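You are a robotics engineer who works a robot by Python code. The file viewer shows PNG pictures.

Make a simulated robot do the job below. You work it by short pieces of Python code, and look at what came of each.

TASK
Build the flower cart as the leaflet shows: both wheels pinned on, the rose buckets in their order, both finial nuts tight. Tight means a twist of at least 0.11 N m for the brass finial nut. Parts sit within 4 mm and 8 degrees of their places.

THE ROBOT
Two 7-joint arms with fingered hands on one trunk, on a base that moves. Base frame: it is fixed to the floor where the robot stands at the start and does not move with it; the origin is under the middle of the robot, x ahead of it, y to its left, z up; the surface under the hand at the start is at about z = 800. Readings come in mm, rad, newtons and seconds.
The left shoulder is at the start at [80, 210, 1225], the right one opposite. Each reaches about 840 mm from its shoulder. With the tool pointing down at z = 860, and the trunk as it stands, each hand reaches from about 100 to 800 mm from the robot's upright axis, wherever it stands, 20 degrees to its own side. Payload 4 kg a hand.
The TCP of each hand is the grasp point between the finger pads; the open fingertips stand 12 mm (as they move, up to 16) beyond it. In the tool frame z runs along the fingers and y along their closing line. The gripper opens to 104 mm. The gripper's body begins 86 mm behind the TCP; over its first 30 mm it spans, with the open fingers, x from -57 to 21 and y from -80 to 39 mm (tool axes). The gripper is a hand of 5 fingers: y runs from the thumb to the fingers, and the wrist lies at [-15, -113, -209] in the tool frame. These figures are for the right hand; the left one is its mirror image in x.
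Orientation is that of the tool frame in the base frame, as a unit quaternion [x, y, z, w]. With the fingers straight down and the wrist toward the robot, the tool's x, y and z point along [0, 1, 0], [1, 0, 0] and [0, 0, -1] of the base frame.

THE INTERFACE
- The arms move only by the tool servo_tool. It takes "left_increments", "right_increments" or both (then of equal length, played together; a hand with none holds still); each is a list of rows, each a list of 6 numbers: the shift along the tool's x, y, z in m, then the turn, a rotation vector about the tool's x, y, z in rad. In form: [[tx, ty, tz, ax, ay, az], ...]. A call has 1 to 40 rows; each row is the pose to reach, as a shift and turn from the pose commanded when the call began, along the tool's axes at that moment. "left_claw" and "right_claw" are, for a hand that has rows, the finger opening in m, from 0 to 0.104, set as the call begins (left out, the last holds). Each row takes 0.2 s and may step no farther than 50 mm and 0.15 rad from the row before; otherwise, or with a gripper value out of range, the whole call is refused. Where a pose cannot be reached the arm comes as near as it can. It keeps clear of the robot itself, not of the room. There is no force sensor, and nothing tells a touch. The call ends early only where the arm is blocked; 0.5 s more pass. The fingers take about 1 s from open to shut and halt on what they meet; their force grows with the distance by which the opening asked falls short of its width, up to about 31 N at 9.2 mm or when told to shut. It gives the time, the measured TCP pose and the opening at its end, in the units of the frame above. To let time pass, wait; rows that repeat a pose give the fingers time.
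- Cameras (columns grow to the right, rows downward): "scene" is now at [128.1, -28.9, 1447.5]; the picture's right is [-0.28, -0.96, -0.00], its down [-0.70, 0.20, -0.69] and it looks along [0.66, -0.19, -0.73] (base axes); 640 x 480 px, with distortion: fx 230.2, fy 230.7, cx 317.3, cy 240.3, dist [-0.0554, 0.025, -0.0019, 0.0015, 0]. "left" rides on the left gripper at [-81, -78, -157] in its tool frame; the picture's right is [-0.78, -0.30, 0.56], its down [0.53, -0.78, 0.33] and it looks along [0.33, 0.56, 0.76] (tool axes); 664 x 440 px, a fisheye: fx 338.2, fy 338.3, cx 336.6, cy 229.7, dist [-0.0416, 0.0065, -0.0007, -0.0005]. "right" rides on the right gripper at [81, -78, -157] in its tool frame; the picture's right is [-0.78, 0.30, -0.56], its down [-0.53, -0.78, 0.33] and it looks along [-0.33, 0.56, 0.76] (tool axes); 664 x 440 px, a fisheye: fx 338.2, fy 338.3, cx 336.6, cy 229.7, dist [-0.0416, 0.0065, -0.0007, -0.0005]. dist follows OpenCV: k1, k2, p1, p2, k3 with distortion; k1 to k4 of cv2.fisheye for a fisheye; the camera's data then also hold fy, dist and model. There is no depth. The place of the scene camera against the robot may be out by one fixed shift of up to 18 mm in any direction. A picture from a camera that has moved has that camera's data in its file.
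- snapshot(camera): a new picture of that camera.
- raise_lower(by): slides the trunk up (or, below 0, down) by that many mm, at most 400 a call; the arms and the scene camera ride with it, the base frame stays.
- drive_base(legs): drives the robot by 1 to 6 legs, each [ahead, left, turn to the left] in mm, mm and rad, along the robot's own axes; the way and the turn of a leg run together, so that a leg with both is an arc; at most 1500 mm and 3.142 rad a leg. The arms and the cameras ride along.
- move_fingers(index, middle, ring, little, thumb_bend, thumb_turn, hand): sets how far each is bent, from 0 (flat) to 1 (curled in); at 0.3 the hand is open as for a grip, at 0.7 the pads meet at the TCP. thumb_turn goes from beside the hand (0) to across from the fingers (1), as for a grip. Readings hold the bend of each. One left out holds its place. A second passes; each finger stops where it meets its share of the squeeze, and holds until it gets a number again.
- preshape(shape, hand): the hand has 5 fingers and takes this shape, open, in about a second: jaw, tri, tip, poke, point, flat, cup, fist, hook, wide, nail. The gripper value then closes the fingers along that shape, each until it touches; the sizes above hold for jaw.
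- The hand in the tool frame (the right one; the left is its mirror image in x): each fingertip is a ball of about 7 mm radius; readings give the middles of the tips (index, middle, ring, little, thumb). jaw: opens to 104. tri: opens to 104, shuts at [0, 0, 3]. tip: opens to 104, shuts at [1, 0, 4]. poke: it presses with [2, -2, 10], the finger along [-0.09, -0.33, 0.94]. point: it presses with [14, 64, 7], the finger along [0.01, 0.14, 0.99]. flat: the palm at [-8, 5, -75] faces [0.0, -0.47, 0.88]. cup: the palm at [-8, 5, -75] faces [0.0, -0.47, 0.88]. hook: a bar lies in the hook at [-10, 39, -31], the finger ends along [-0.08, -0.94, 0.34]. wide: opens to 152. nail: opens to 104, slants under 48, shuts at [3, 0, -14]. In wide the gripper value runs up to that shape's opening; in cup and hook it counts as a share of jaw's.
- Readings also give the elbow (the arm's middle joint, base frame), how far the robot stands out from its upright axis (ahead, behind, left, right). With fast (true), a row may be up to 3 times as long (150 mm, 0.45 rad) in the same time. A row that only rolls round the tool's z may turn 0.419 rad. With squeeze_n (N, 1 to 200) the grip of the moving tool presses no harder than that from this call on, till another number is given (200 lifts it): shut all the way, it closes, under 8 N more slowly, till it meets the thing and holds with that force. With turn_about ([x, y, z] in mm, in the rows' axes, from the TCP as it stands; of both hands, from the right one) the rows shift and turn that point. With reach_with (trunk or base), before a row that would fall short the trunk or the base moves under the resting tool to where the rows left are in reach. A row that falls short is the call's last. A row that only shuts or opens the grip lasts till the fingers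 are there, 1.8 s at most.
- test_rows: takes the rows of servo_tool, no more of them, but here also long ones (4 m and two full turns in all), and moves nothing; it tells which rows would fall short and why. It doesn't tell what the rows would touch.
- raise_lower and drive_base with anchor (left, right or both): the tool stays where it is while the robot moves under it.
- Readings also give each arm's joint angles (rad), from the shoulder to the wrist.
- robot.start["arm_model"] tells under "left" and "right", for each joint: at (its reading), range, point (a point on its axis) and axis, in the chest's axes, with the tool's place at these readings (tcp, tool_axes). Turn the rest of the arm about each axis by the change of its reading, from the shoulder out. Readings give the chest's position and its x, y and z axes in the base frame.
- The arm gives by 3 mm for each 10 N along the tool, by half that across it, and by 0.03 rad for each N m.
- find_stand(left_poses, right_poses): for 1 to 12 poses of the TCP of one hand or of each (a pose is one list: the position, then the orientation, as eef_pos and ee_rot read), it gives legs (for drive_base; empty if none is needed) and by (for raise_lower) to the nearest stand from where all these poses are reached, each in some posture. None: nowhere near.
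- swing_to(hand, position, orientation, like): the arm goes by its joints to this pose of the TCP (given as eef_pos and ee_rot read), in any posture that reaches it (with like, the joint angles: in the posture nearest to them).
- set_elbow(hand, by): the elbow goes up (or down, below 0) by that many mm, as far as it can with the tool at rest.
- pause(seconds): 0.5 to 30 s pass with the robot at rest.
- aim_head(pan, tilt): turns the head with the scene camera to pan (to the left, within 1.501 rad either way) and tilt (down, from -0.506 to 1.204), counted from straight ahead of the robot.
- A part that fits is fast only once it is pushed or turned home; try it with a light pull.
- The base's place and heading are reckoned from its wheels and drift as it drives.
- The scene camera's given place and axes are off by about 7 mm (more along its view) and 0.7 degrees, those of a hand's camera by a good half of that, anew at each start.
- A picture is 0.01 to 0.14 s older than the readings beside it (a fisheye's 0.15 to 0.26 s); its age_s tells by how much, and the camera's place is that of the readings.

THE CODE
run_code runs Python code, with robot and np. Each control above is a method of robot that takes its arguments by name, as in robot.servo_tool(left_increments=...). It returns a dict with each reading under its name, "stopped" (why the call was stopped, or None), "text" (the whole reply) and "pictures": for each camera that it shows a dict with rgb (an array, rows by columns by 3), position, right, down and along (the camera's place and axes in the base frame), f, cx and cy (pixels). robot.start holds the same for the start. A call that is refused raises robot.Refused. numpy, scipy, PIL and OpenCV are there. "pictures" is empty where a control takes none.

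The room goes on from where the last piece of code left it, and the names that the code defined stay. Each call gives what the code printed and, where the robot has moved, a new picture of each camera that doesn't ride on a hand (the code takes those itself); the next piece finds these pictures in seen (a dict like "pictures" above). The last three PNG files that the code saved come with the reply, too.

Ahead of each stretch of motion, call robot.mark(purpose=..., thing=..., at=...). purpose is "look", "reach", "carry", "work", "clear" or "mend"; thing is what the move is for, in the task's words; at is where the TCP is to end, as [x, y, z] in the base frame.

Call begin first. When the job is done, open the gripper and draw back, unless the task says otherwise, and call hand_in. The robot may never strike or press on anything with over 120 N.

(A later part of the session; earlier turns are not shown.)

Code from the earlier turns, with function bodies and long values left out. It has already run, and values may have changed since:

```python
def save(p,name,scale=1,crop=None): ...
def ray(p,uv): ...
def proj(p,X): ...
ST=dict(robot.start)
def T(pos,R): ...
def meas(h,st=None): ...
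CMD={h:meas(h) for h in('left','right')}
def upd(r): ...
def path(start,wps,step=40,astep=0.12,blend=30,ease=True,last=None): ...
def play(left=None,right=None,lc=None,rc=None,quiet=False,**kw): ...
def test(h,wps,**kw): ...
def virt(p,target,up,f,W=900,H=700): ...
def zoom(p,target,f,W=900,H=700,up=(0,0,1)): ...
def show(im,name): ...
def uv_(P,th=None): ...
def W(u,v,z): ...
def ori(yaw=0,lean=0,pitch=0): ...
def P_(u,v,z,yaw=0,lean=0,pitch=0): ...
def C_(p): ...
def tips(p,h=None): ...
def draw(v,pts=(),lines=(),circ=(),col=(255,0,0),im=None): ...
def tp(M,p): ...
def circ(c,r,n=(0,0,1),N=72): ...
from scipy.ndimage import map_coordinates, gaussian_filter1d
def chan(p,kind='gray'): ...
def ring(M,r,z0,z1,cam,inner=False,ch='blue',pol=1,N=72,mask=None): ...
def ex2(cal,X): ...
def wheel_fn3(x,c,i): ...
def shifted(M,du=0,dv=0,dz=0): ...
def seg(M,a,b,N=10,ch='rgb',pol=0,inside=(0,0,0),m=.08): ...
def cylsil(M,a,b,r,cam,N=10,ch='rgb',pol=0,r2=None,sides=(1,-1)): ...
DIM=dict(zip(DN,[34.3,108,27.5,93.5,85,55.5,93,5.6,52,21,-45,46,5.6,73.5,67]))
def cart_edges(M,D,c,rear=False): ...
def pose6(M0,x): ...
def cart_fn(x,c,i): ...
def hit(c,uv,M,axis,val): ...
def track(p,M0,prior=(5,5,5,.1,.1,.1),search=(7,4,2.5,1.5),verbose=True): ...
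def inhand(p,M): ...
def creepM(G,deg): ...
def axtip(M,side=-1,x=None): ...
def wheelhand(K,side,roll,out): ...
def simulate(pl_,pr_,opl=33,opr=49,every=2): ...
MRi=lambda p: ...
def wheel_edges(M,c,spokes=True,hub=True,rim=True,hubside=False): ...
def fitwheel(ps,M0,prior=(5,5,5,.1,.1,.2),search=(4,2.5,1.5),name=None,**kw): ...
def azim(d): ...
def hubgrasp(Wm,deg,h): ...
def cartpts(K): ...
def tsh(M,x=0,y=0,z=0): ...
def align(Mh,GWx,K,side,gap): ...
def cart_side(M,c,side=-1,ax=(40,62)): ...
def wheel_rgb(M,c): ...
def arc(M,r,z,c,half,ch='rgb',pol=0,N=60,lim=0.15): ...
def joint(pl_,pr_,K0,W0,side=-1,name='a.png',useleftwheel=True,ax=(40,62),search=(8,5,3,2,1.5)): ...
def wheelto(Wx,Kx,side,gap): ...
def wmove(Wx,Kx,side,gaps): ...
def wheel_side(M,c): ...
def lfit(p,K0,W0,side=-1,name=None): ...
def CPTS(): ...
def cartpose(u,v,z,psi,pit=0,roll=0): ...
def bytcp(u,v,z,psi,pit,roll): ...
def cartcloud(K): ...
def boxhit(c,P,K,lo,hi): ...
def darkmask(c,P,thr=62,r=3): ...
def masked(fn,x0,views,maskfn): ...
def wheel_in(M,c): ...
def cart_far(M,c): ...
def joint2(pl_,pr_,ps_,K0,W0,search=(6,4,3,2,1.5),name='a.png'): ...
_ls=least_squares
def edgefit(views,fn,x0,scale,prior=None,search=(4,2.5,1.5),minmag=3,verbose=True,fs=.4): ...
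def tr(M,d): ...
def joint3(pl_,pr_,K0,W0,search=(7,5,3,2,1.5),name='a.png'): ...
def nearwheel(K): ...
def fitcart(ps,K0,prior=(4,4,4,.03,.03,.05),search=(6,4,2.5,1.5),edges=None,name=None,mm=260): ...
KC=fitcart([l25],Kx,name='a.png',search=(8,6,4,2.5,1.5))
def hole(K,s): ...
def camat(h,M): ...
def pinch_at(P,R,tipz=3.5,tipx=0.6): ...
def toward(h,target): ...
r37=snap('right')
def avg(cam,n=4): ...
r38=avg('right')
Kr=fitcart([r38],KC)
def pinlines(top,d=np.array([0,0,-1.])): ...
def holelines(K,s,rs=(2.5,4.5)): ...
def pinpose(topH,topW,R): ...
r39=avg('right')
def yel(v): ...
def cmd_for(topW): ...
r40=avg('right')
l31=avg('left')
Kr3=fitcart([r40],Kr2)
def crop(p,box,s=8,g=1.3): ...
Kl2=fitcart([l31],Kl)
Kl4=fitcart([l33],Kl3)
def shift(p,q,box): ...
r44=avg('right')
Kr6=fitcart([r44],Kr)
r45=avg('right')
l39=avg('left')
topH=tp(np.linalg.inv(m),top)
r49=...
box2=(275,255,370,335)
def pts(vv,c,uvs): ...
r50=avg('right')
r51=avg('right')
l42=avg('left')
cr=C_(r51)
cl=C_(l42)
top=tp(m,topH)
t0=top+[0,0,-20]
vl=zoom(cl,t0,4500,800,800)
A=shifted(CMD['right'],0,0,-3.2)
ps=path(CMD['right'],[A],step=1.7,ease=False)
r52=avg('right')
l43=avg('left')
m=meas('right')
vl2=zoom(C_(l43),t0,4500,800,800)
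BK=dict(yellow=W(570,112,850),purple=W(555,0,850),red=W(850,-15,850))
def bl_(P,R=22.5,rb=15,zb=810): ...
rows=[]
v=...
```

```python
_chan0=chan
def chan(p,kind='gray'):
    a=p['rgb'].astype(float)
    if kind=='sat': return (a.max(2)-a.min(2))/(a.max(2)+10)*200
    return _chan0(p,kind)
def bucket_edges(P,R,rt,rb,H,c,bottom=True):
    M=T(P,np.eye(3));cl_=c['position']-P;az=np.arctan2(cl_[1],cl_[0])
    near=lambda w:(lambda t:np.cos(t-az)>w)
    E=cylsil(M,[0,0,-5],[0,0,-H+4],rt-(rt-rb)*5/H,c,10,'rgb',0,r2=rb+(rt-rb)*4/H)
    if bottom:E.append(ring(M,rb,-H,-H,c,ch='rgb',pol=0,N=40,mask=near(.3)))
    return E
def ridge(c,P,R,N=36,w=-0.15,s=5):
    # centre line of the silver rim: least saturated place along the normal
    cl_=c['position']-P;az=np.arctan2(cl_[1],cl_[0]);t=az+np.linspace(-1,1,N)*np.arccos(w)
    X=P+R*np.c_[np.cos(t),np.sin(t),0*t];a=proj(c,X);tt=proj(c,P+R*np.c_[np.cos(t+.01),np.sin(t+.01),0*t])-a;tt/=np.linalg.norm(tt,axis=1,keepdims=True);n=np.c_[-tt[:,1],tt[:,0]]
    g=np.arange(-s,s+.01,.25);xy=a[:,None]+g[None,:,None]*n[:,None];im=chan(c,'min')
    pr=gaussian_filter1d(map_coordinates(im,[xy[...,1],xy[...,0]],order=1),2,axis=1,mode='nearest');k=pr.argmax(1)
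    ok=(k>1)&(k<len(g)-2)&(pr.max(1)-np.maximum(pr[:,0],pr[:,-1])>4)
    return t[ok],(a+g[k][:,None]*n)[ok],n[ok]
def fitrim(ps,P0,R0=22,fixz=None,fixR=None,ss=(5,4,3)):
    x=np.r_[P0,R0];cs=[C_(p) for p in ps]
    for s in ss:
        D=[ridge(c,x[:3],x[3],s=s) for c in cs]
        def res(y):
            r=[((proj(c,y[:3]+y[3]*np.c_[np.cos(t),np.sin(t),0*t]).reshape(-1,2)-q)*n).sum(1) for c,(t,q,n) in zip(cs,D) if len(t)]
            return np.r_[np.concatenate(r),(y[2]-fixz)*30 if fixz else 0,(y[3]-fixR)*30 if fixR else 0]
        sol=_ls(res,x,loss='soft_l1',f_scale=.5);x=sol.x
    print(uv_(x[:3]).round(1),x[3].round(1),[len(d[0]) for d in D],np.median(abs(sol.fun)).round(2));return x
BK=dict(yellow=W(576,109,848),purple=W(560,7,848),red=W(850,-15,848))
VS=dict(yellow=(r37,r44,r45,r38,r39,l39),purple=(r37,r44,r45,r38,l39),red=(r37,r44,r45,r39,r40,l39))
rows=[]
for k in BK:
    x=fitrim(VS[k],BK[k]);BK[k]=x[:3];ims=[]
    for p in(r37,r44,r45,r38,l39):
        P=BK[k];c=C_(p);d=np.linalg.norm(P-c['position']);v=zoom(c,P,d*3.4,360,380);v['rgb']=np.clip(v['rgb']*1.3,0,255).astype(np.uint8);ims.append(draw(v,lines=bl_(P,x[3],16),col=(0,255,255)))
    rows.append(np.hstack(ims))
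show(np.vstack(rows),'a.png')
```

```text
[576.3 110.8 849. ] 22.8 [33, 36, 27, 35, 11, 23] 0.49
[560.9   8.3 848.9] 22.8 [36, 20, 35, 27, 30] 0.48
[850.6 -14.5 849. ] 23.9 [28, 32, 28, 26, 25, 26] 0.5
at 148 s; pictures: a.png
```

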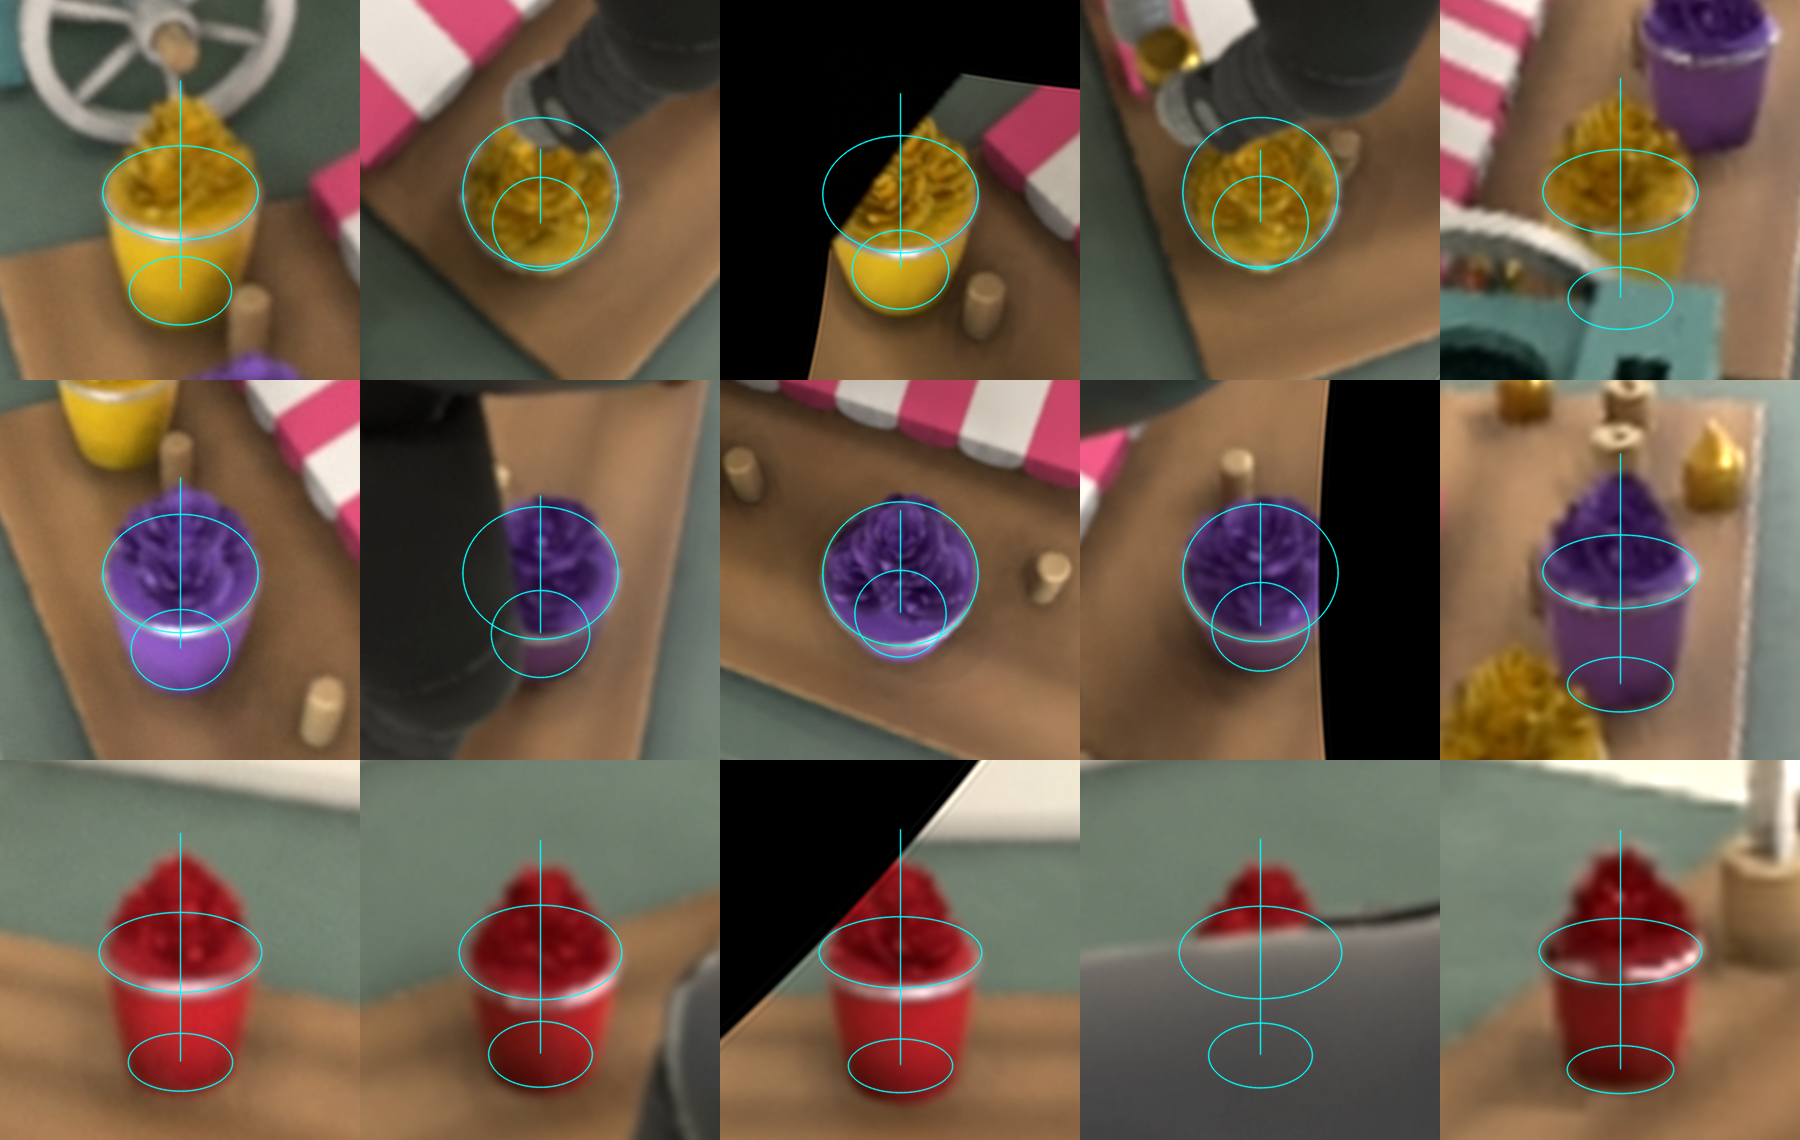

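```python
c=C_(r49);v=virt(c,c['position']+ray(c,(75,48))*300,(0,0,1),2200,800,800);v['rgb']=np.clip(v['rgb']*1.8,0,255).astype(np.uint8)
ims=[v['rgb']]
def bh(K,k): return tp(K,[0,k*DIM['hp'],DIM['zd']])
c=C_(r40);P=bh(Kr3,-0.5);v=virt(c,P,W(1,0,0),1300,800,800);v['rgb']=(255*(v['rgb']/255*1.7).clip(0,1)**0.6).astype(np.uint8)
ims.append(draw(v,pts=[bh(Kr3,k)+[0,0,-d] for k in(-1,0) for d in(0,10,20,30)]))
show(np.hstack(ims),'a.png')
ims=[]
for p,K in((r38,Kr),(r44,Kr6),(l31,Kl2)):
    c=C_(p);P=bh(K,-0.5);v=virt(c,P,W(1,0,0),np.linalg.norm(P-c['position'])*6,600,750);v['rgb']=(255*(v['rgb']/255*1.7).clip(0,1)**0.6).astype(np.uint8)
    ims.append(draw(v,pts=[bh(K,k)+[0,0,-d] for k in(-1,0) for d in(0,10,20,30)]))
show(np.hstack(ims),'b.png')
```

```text
at 148 s; pictures: a.png, b.png
```

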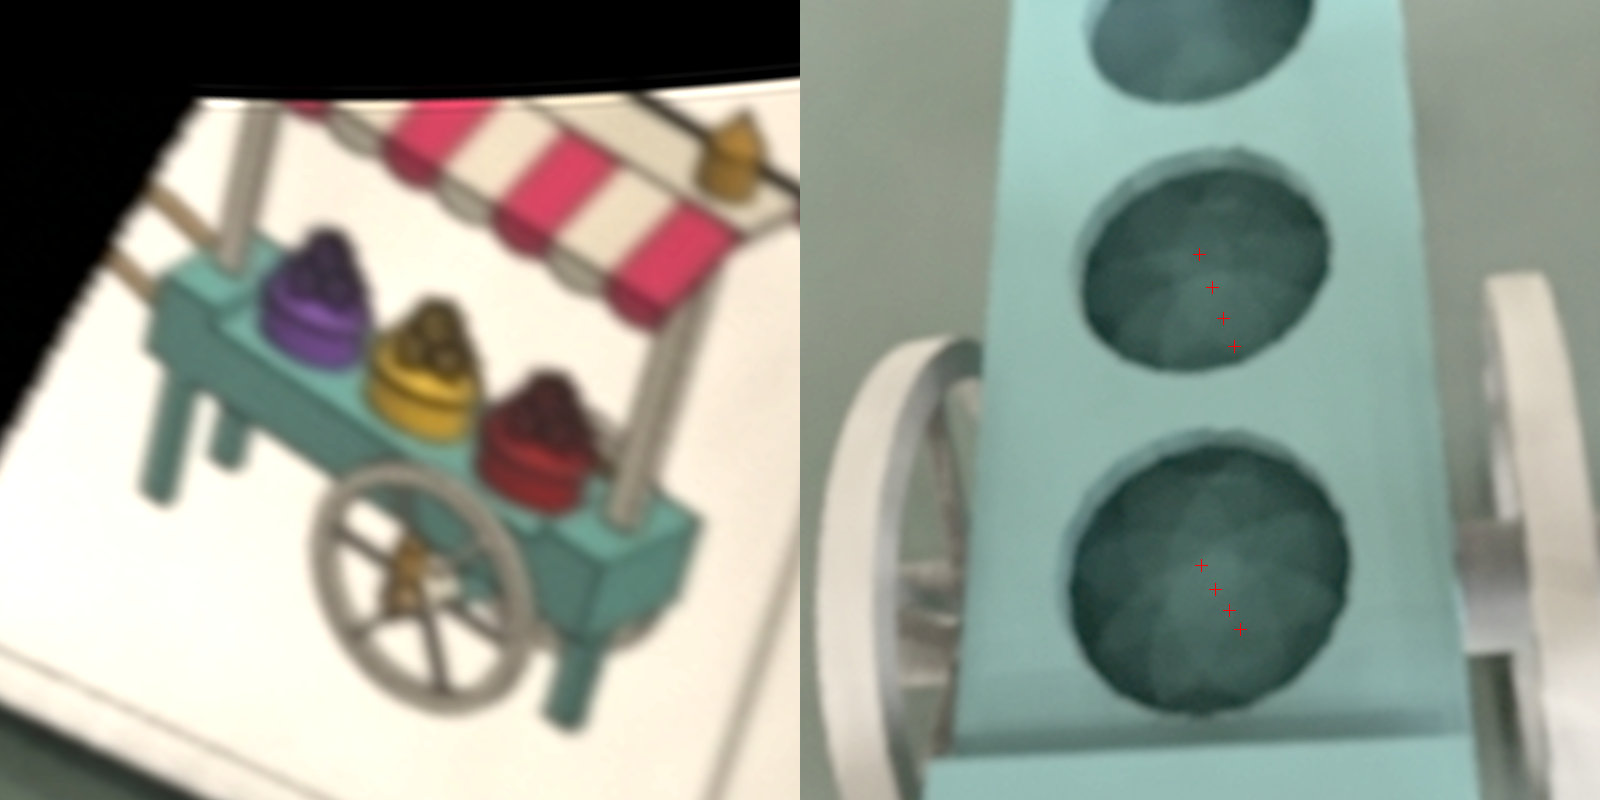

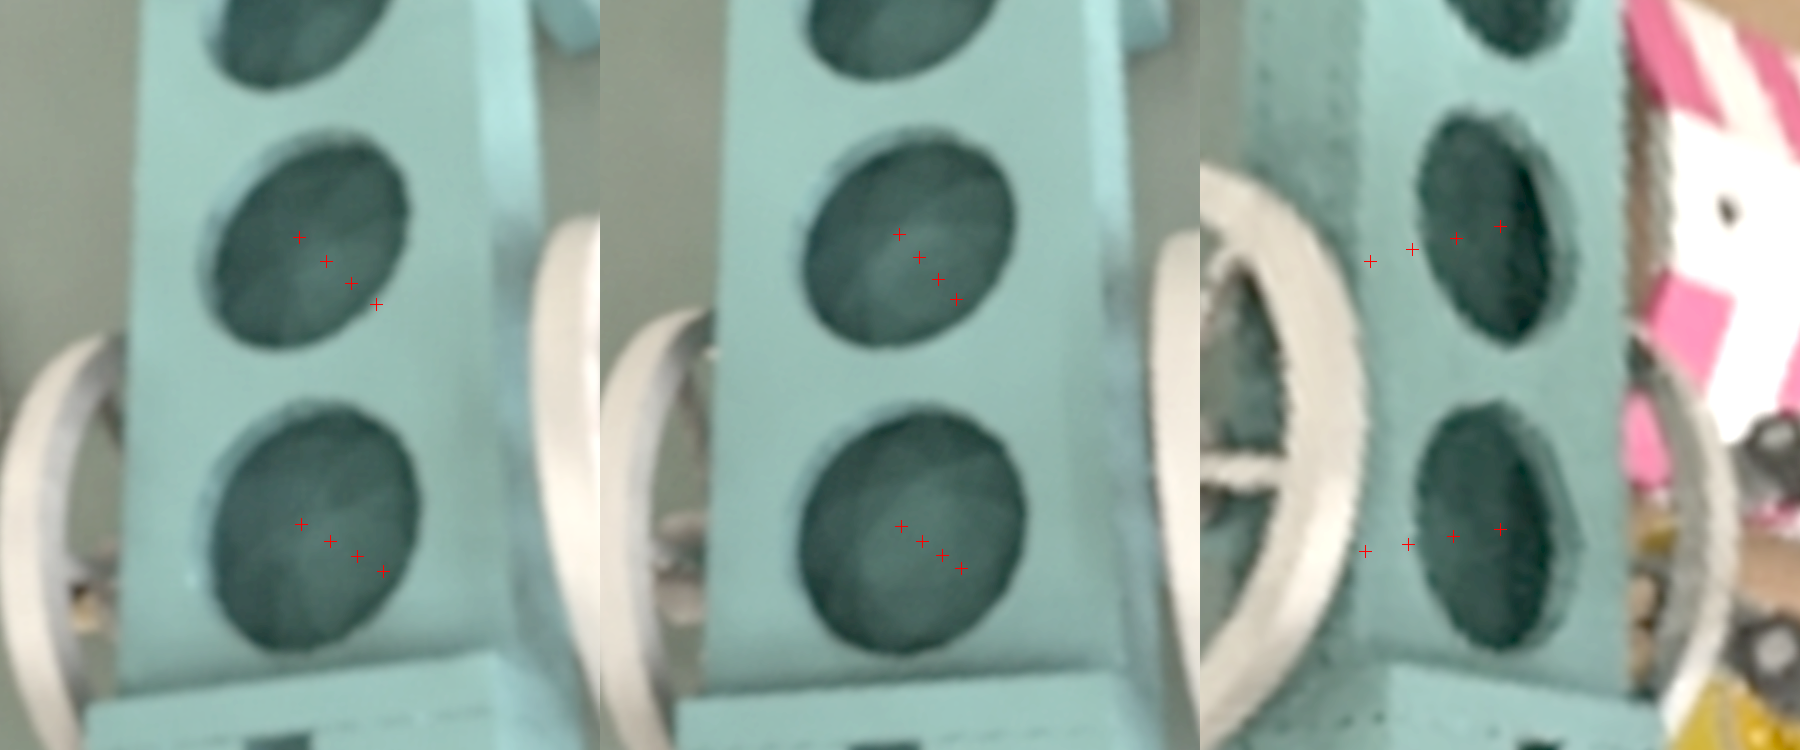

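```python
YR=20
preR=pinch_at(BK['red']+[0,0,52],ori(YR),tipx=0)
w1=shifted(CMD['right'],0,8,62)
wp=[w1,P_(680,215,950,8,-5),shifted(preR,-15,20,30),preR]
ps=path(CMD['right'],wp,step=40,blend=35,last=12)
t=test('right',ps);print(t)
if t.startswith('every row'):
    robot.mark(purpose='clear',thing='pin for the left wheel',at=list(w1[:3,3]))
    play(right=[CMD['right']],rc=28,quiet=True)
    robot.mark(purpose='reach',thing='red rose bucket',at=list(preR[:3,3]))
    play(right=ps)
    upd(robot.preshape(shape='tri',hand='right'))
    r53=avg('right',2);l44=avg('left');save(r53,'a.png',2)
    cl=C_(l44);Kl6=fitcart([l44],Kl4);vl=zoom(cl,hole(Kl6,-1)+[0,0,10],3500,800,800);vl['rgb']=np.clip(vl['rgb']*1.4,0,255).astype(np.uint8)
    show(np.hstack([vl['rgb'],draw(vl,lines=pinlines(hole(Kl6,-1)+[0,0,20]))]),'b.png')
    x=fitrim([r53],BK['red'],22.8,fixR=22.8);x=fitrim([r53],BK['red'],22.8,fixz=849);print(ST['right_fingertips'])
```

```text
every row is in reach
right fingertips at the last pose, as now bent (base frame): [[813.0, -281.0, 901.0], [799.0, -292.0, 953.0], [795.0, -308.0, 962.0], [795.0, -319.0, 968.0], [788.0, -283.0, 902.0]]
right pos [ 800.9 -282.9  904.9] err [-1.1  0.8  0.4] rot err [ 0.     0.    -0.001] grip 24.9 q [0.178, 0.82, -0.398, 1.112, 0.424, -1.243, -0.194]
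n 236 med 0.18 in 0.9
cart axle [598.6 255.3 849.4] x [-0.001 -1.     0.007] y [ 1.    -0.001  0.003]
[850.4 -14.1 851.4] 22.8 [36] 0.02
[851.6 -14.7 849. ] 23.1 [36] 0.02
[[7.7, 58.2, 2.9], [-8.9, 54.4, 3.1], [-24.3, -7.7, -55.0], [-35.9, -9.0, -61.5], [-0.3, -59.1, 1.4]]
at 158 s; pictures: scene, a.png, b.png
```

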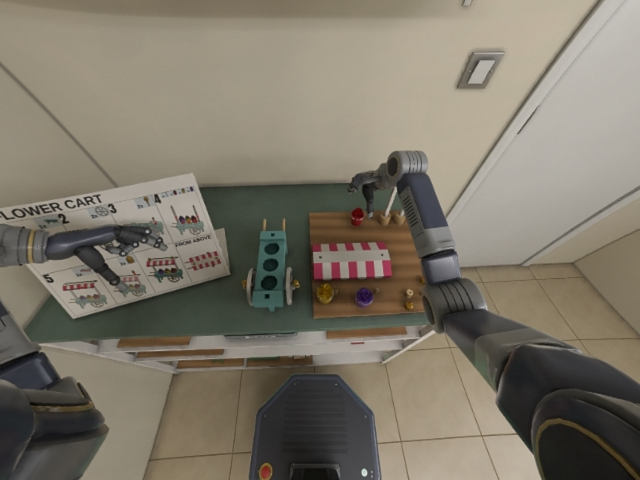

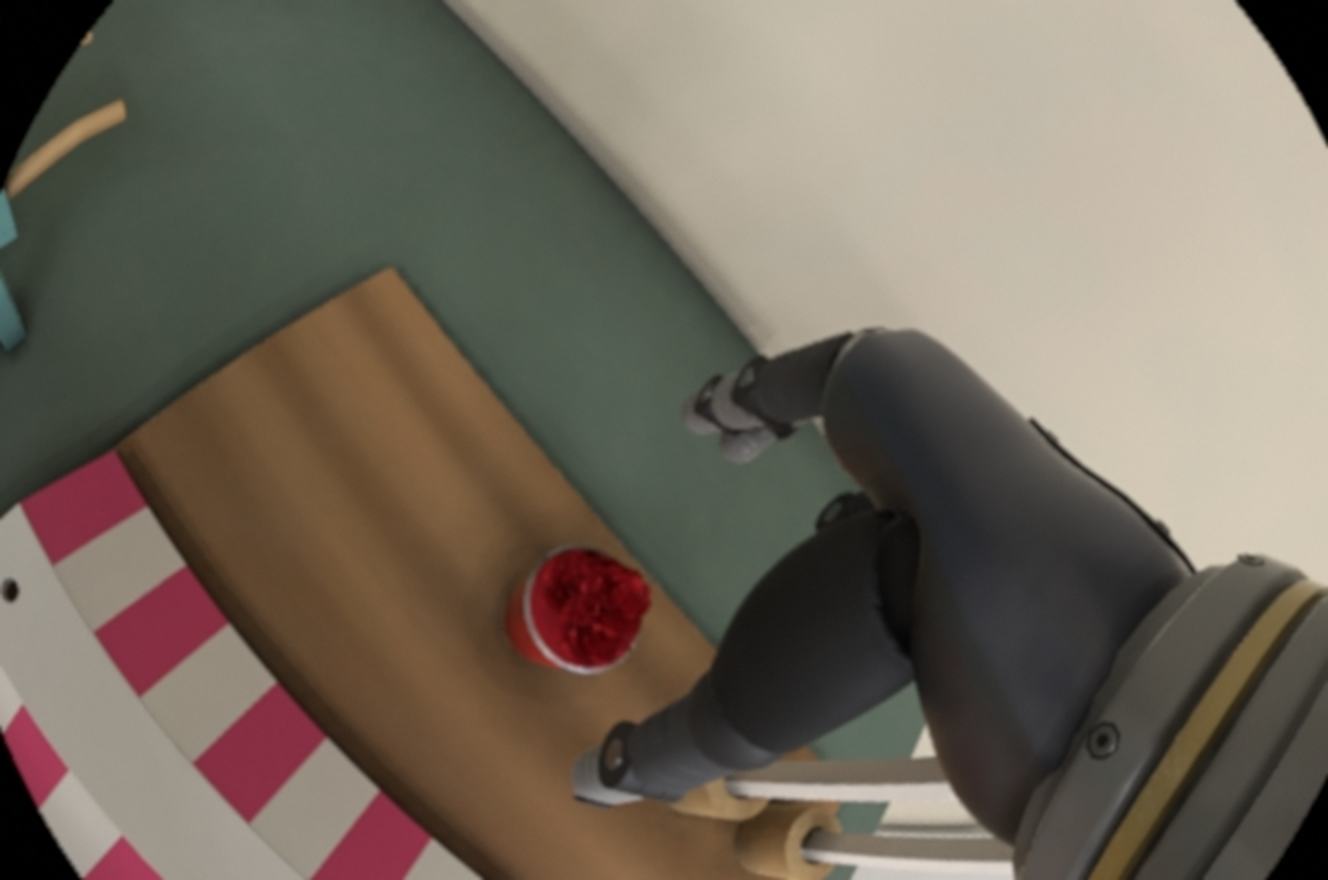

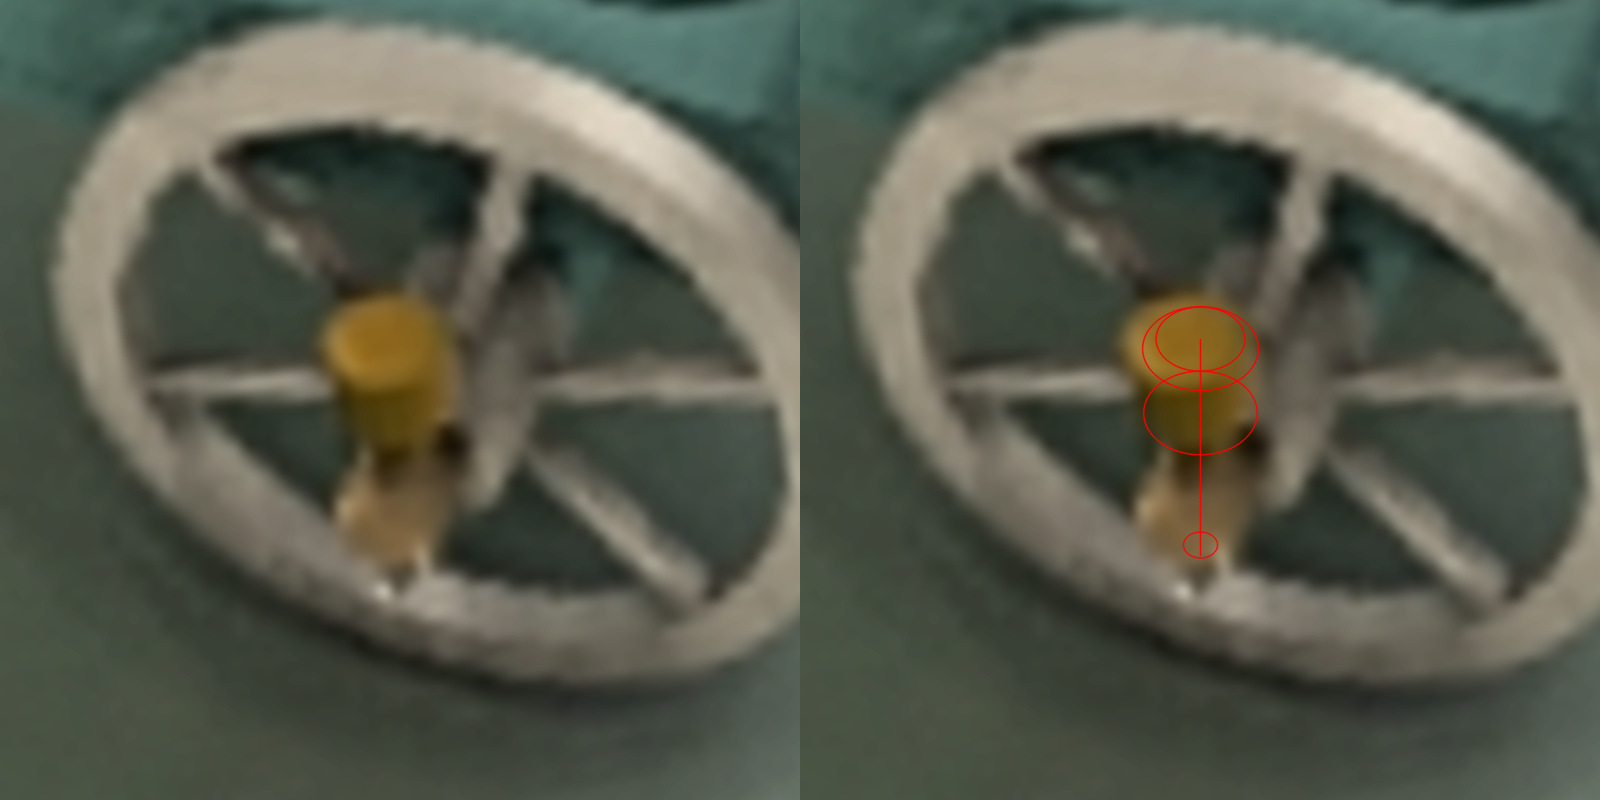

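```python
m=meas('right');P=W(851.2,-14.5,849.3)
G=toward('right',pinch_at(P+[0,0,-5.5],m[:3,:3],tipz=3.0,tipx=-0.4)@T([0,1,0],np.eye(3)))
robot.mark(purpose='reach',thing='red rose bucket',at=list(G[:3,3]))
ps=path(CMD['right'],[G],step=18,last=6);play(right=ps,rc=62);print(ST['right_fingertips'])
play(right=[G,G],rc=37);print(ST['right_fingertips'])
r54=avg('right',2)
U1=shifted(G,0,0,14)
robot.mark(purpose='carry',thing='red rose bucket',at=list(U1[:3,3]))
ps=path(G,[U1],step=7,ease=False);play(right=ps+[ps[-1]]);print(ST['right_fingertips'])
r55=avg('right',2);l45=avg('left',2)
box3=(250,200,420,370);show(np.hstack([crop(p,box3,4) for p in(r54,r55)]),'b.png')
cl=C_(l45);vl=zoom(cl,P+[0,0,10],4000,700,700);show(vl['rgb'],'c.png')
```

```text
right pos [ 804.6 -283.3  846.6] err [-0.2  1.3  0.2] rot err [ 0.     0.    -0.003] grip 61.2 q [0.161, 0.77, -0.398, 0.991, 0.422, -1.084, -0.241]
[[7.7, 37.2, 3.5], [-8.7, 38.3, 3.9], [-25.2, -7.1, -55.1], [-36.1, -8.2, -61.8], [0.4, -38.1, 3.5]]
right pos [ 804.5 -283.4  846.8] err [-0.3  1.2  0.4] rot err [ 0.     0.    -0.003] grip 37.0 q [0.162, 0.77, -0.398, 0.993, 0.421, -1.084, -0.239]
[[8.5, 26.9, 4.1], [-8.6, 26.5, 2.9], [-24.5, -6.7, -62.3], [-36.2, -8.5, -67.9], [-0.2, -25.6, 2.5]]
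right pos [ 804.9 -285.   860.7] err [ 0.1 -0.4  0.3] rot err [ 0.     0.    -0.003] grip 39.8 q [0.164, 0.78, -0.396, 1.019, 0.419, -1.119, -0.23]
[[8.5, 26.9, 4.1], [-8.9, 26.2, 3.1], [-25.2, -3.2, -63.6], [-37.0, -6.3, -68.3], [-0.2, -25.6, 2.5]]
at 163 s; pictures: scene, b.png, c.png
```

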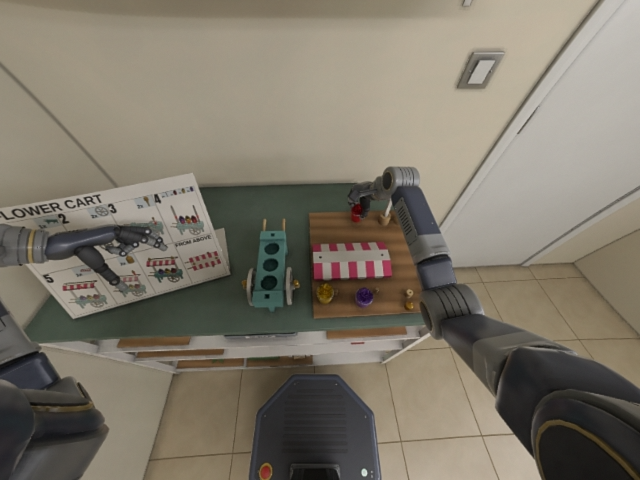

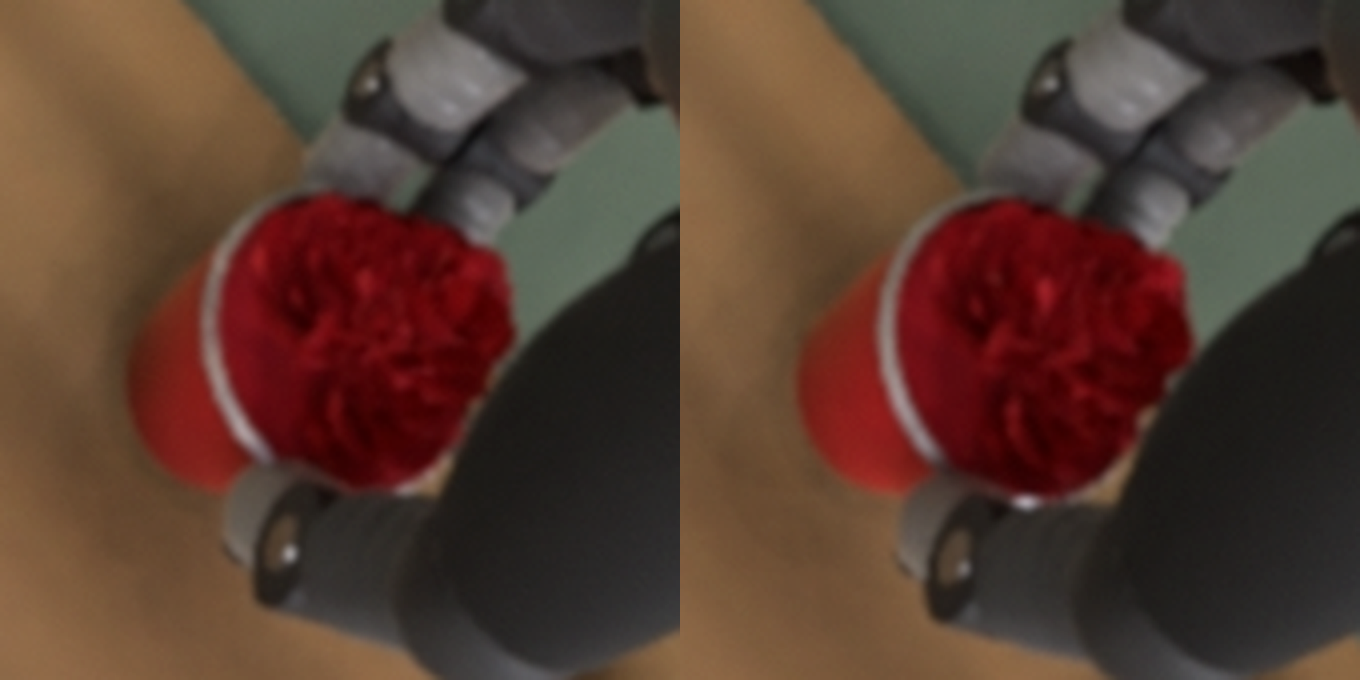

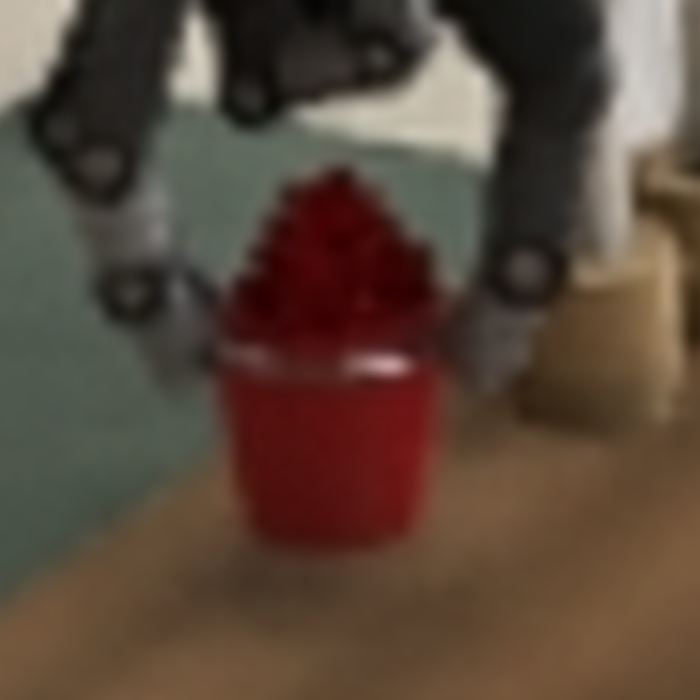

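```python
m=meas('right')
xr=fitrim([r55],P+[0,0,14],22.8,fixz=tips(r55)[[0,1,4],2].mean()+5.5);rimH=tp(np.linalg.inv(m),xr[:3]);print(rimH)
HB={k:bh(KC,i)+W(-1.2,0,0) for k,i in(('red',-1),('yellow',0),('purple',1))}
YP=60
off=np.array([0.,-1,0])
Tg=tr(pinpose(rimH,HB['red']+[0,0,39+13],ori(YP)),off)
wp=[shifted(CMD['right'],-8,8,55),P_(740,120,965,40),shifted(Tg,20,-20,18),Tg]
ps=path(CMD['right'],wp,step=34,blend=35,last=9)
print([uv_(tp(p,rimH)).round(0)-[0,0,39] for p in ps])
t=test('right',ps+[shifted(Tg,0,0,-35)]);print(t)
if t.startswith('every row'):
    robot.mark(purpose='carry',thing='red rose bucket',at=list(Tg[:3,3]))
    play(right=ps+[ps[-1]]);m=meas('right')
    r56=avg('right',2);l46=avg('left',2);save(r56,'a.png',2)
    Kr9=fitcart([r56],Kr,name='b.png')
    xr=fitrim([r56],tp(m,rimH),22.8,fixz=tips(r56)[[0,1,4],2].mean()+5.5);print('hole',uv_(bh(Kr9,-1)))
    xl=fitrim([l46],tp(m,rimH),22.8,fixz=tips(r56)[[0,1,4],2].mean()+5.5);print('hole',uv_(bh(Kl6,-1)))
    cl=C_(l46);vl=zoom(cl,bh(Kl6,-1)+[0,0,30],2500,700,700);show(draw(vl,lines=bl_(xl[:3],22.8,16.5,xl[2]-39)),'c.png')
```

```text
[854.2 -12.9 863. ] 22.8 [33] 0.07
[ 1.623  1.052 -2.267]
[array([851., -10., 845.]), array([842.,   0., 871.]), array([826.,  19., 887.]), array([806.,  43., 897.]), array([785.,  68., 907.]), array([765.,  92., 917.]), array([743., 116., 924.]), array([720., 139., 927.]), array([694., 161., 926.]), array([669., 183., 925.]), array([644., 205., 923.]), array([622., 224., 920.]), array([605., 239., 915.]), array([595., 248., 908.]), array([590., 254., 903.])]
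every row is in reach
right fingertips at the last pose, as now bent (base frame): [[654.0, 77.0, 901.0], [665.0, 63.0, 902.0], [654.0, 31.0, 969.0], [660.0, 21.0, 974.0], [621.0, 35.0, 902.0]]
right pos [639.5  53.6 941.2] err [-0.7  2.1  1. ] rot err [-0.001  0.003  0.002] grip 37.9 q [-0.194, 0.579, -0.66, 1.745, 0.464, -1.534, -0.058]
n 132 med 0.18 in 0.85
cart axle [597.1 254.6 851.6] x [ 0.009 -1.    -0.008] y [1.    0.009 0.003]
[590.3 254.5 942.7] 22.5 [24] 0.22
hole [589.119 254.204 891.466]
[591.8 254.9 942.7] 23.8 [22] 0.06
hole [590.624 255.604 889.214]
at 166 s; pictures: scene, a.png, b.png, c.png
```

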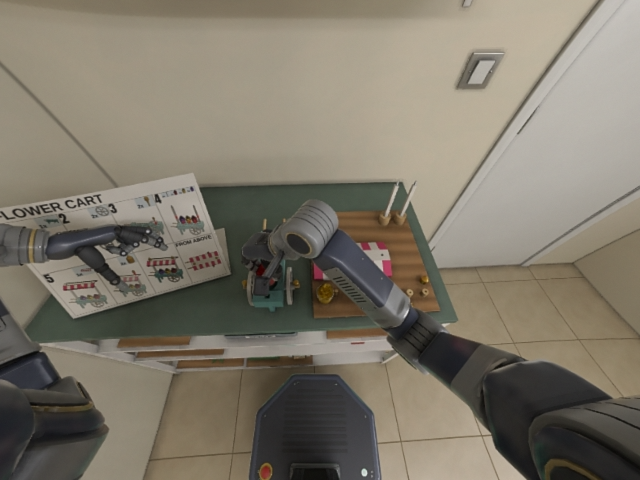

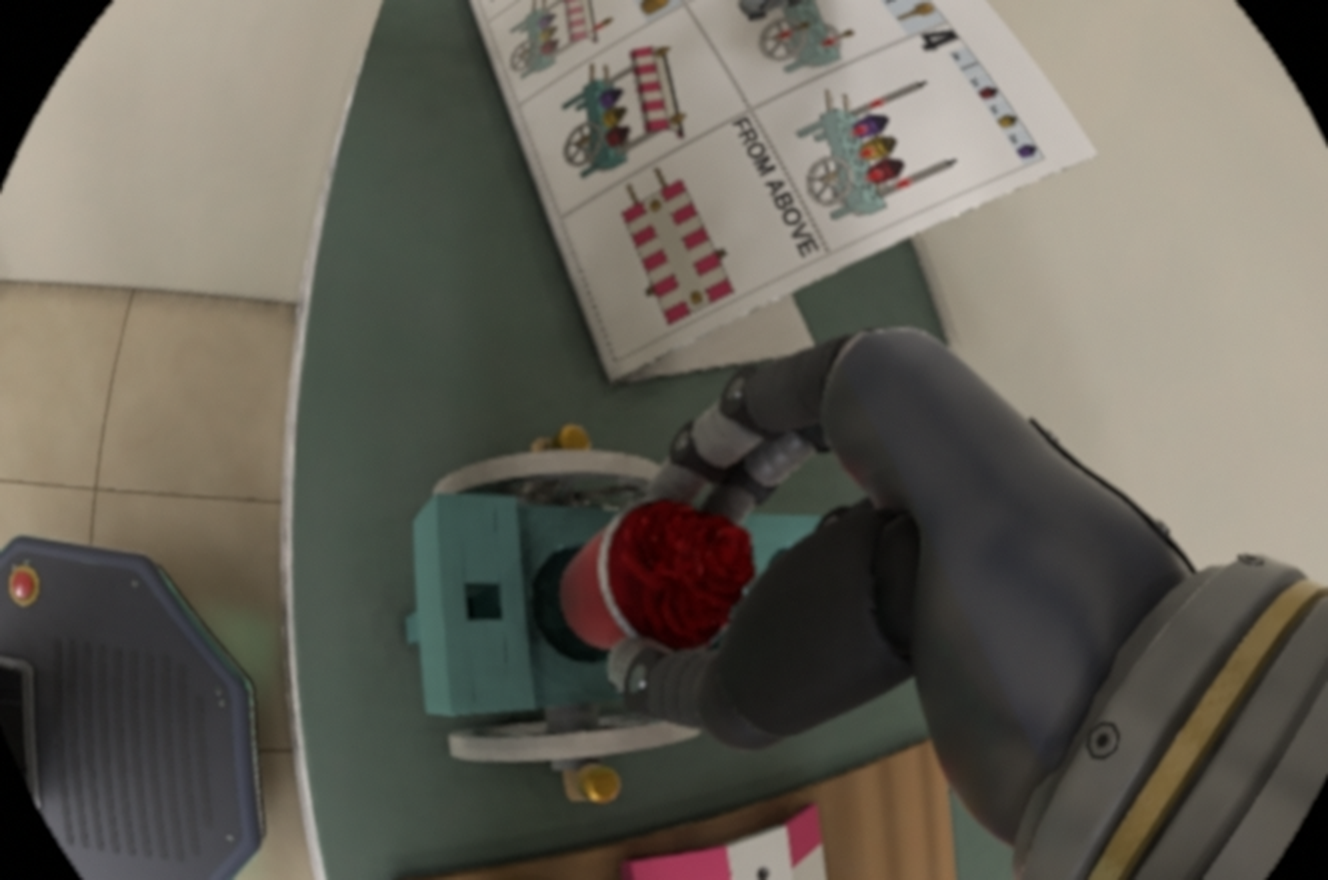

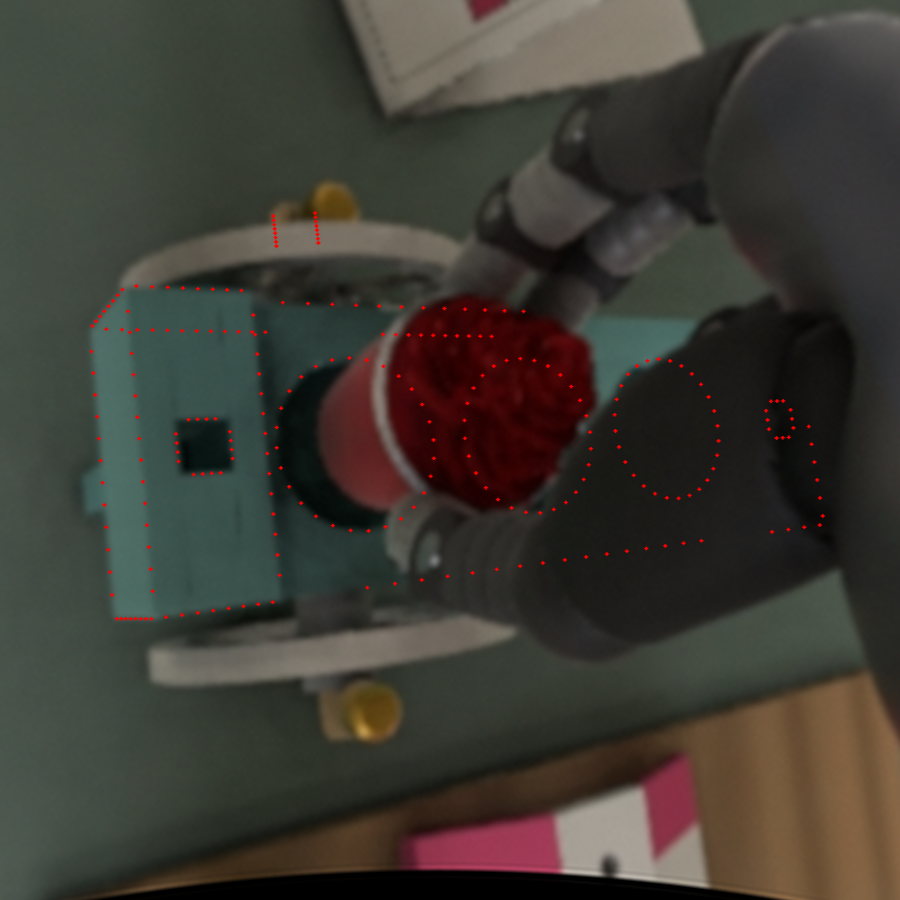

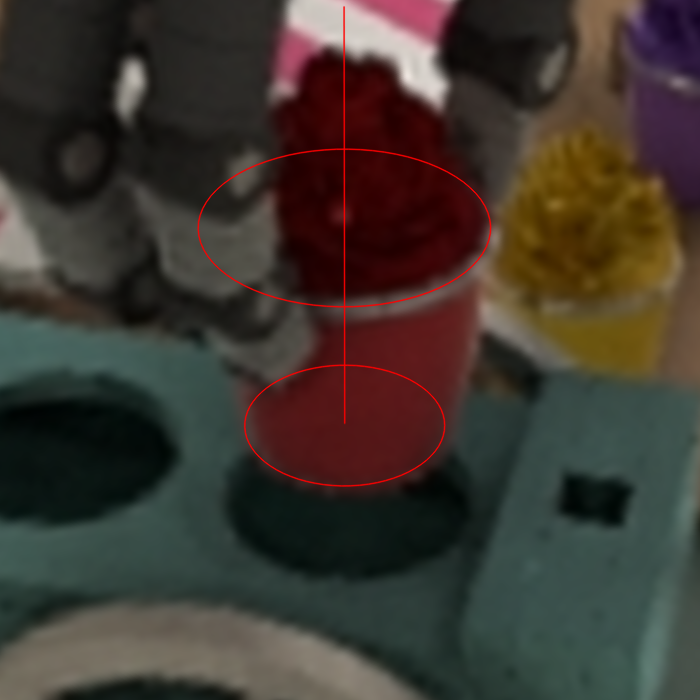

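```python
A=shifted(CMD['right'],-0.8,0,-34.5)
robot.mark(purpose='carry',thing='red rose bucket',at=list(A[:3,3]))
ps=path(CMD['right'],[A],step=10,last=3);play(right=ps+[ps[-1]]);m=meas('right')
r57=avg('right',2);l47=avg('left',2);print(ST['right_fingertips'])
show(np.hstack([crop(p,box3,4) for p in(r56,r57)]),'b.png')
cl=C_(l47);vl=zoom(cl,bh(Kl6,-1)+[0,0,20],2500,700,700);show(draw(vl,lines=[circ(bh(Kl6,-1),21.3),circ(bh(Kl6,-1)+[0,0,18],22.8)]),'c.png')
print(shift(l46,l47,(410,195,495,270)))
```

```text
right pos [639.3  53.7 906.3] err [-0.2  2.   0.6] rot err [-0.     0.004  0.003] grip 37.0 q [-0.173, 0.496, -0.681, 1.712, 0.424, -1.442, -0.106]
[[9.0, 27.3, 4.3], [-9.3, 26.5, 4.0], [-25.7, -5.8, -59.8], [-35.5, -7.1, -65.8], [0.0, -26.5, 3.1]]
(array([0.1 , 0.12], dtype=float32), 0.955)
at 168 s; pictures: scene, b.png, c.png
```

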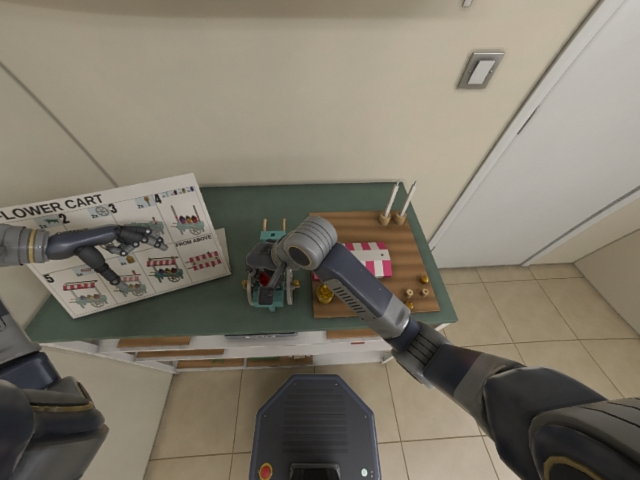

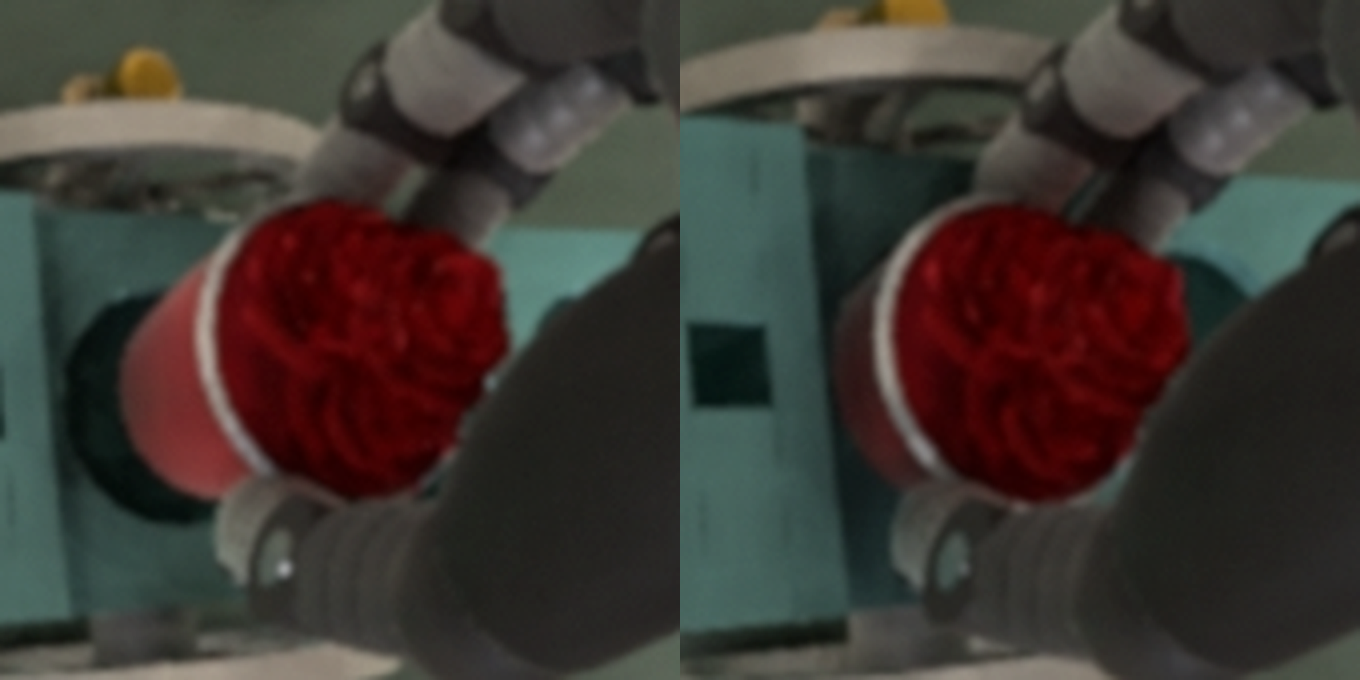

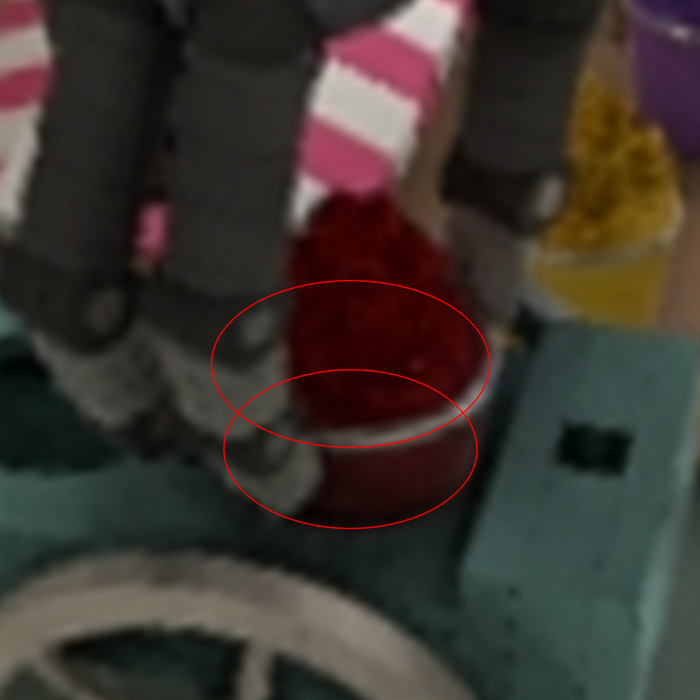

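```python
A=shifted(CMD['right'],0,0,-1.5)
robot.mark(purpose='clear',thing='red rose bucket',at=list(shifted(A,0,0,52)[:3,3]))
play(right=[A],quiet=True);play(right=[A],rc=52,quiet=True)
preY=tr(pinch_at(BK['yellow']+[0,0,45],ori(YP),tipz=3,tipx=-.4),off)
wp=[shifted(A,0,0,56),shifted(preY,0,10,60),preY]
ps=path(A,wp,step=32,blend=26,last=11)
print([uv_(p[:3,3]).round(0) for p in ps])
robot.mark(purpose='reach',thing='yellow rose bucket',at=list(preY[:3,3]))
play(right=ps[:3],quiet=True) if False else None
play(right=ps+[ps[-1]]);m=meas('right')
r58=avg('right',2);l48=avg('left',2);save(r58,'a.png',2)
x=fitrim([r58],BK['yellow'],22.8,fixz=849.3);Py=x[:3];print(uv_(m[:3,3]),ST['right_fingertips'])
cl=C_(l48);vl=zoom(cl,bh(Kl6,-1)+[0,0,20],2500,700,700);show(draw(vl,lines=[circ(bh(Kl6,-1),21.3),circ(bh(Kl6,-1)+[0,0,18],22.8)]),'c.png')
x=fitrim([l48],bh(Kl6,-1)+[0,0,18],22.8,fixR=22.8)
```

```text
[array([590., 252., 923.]), array([590., 249., 948.]), array([588., 231., 959.]), array([585., 202., 959.]), array([582., 173., 958.]), array([579., 143., 957.]), array([577., 123., 946.]), array([576., 115., 925.]), array([576., 112., 907.]), array([576., 110., 897.])]
right pos [580.9 -77.5 896.5] err [-0.5  1.  -0.5] rot err [-0.     0.004  0.003] grip 51.4 q [0.206, 0.195, -0.56, 1.983, 0.511, -1.613, -0.555]
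[573.1 109.2 849.3] 22.3 [30] 0.08
[575.46  110.893 896.5  ] [[8.7, 32.4, 3.8], [-8.9, 32.9, 4.7], [-24.9, -6.2, -55.1], [-35.8, -8.1, -62.1], [0.1, -33.6, 3.0]]
[588.6 260.3 911.7] 22.8 [36] 0.04
at 173 s; pictures: scene, a.png, c.png
```

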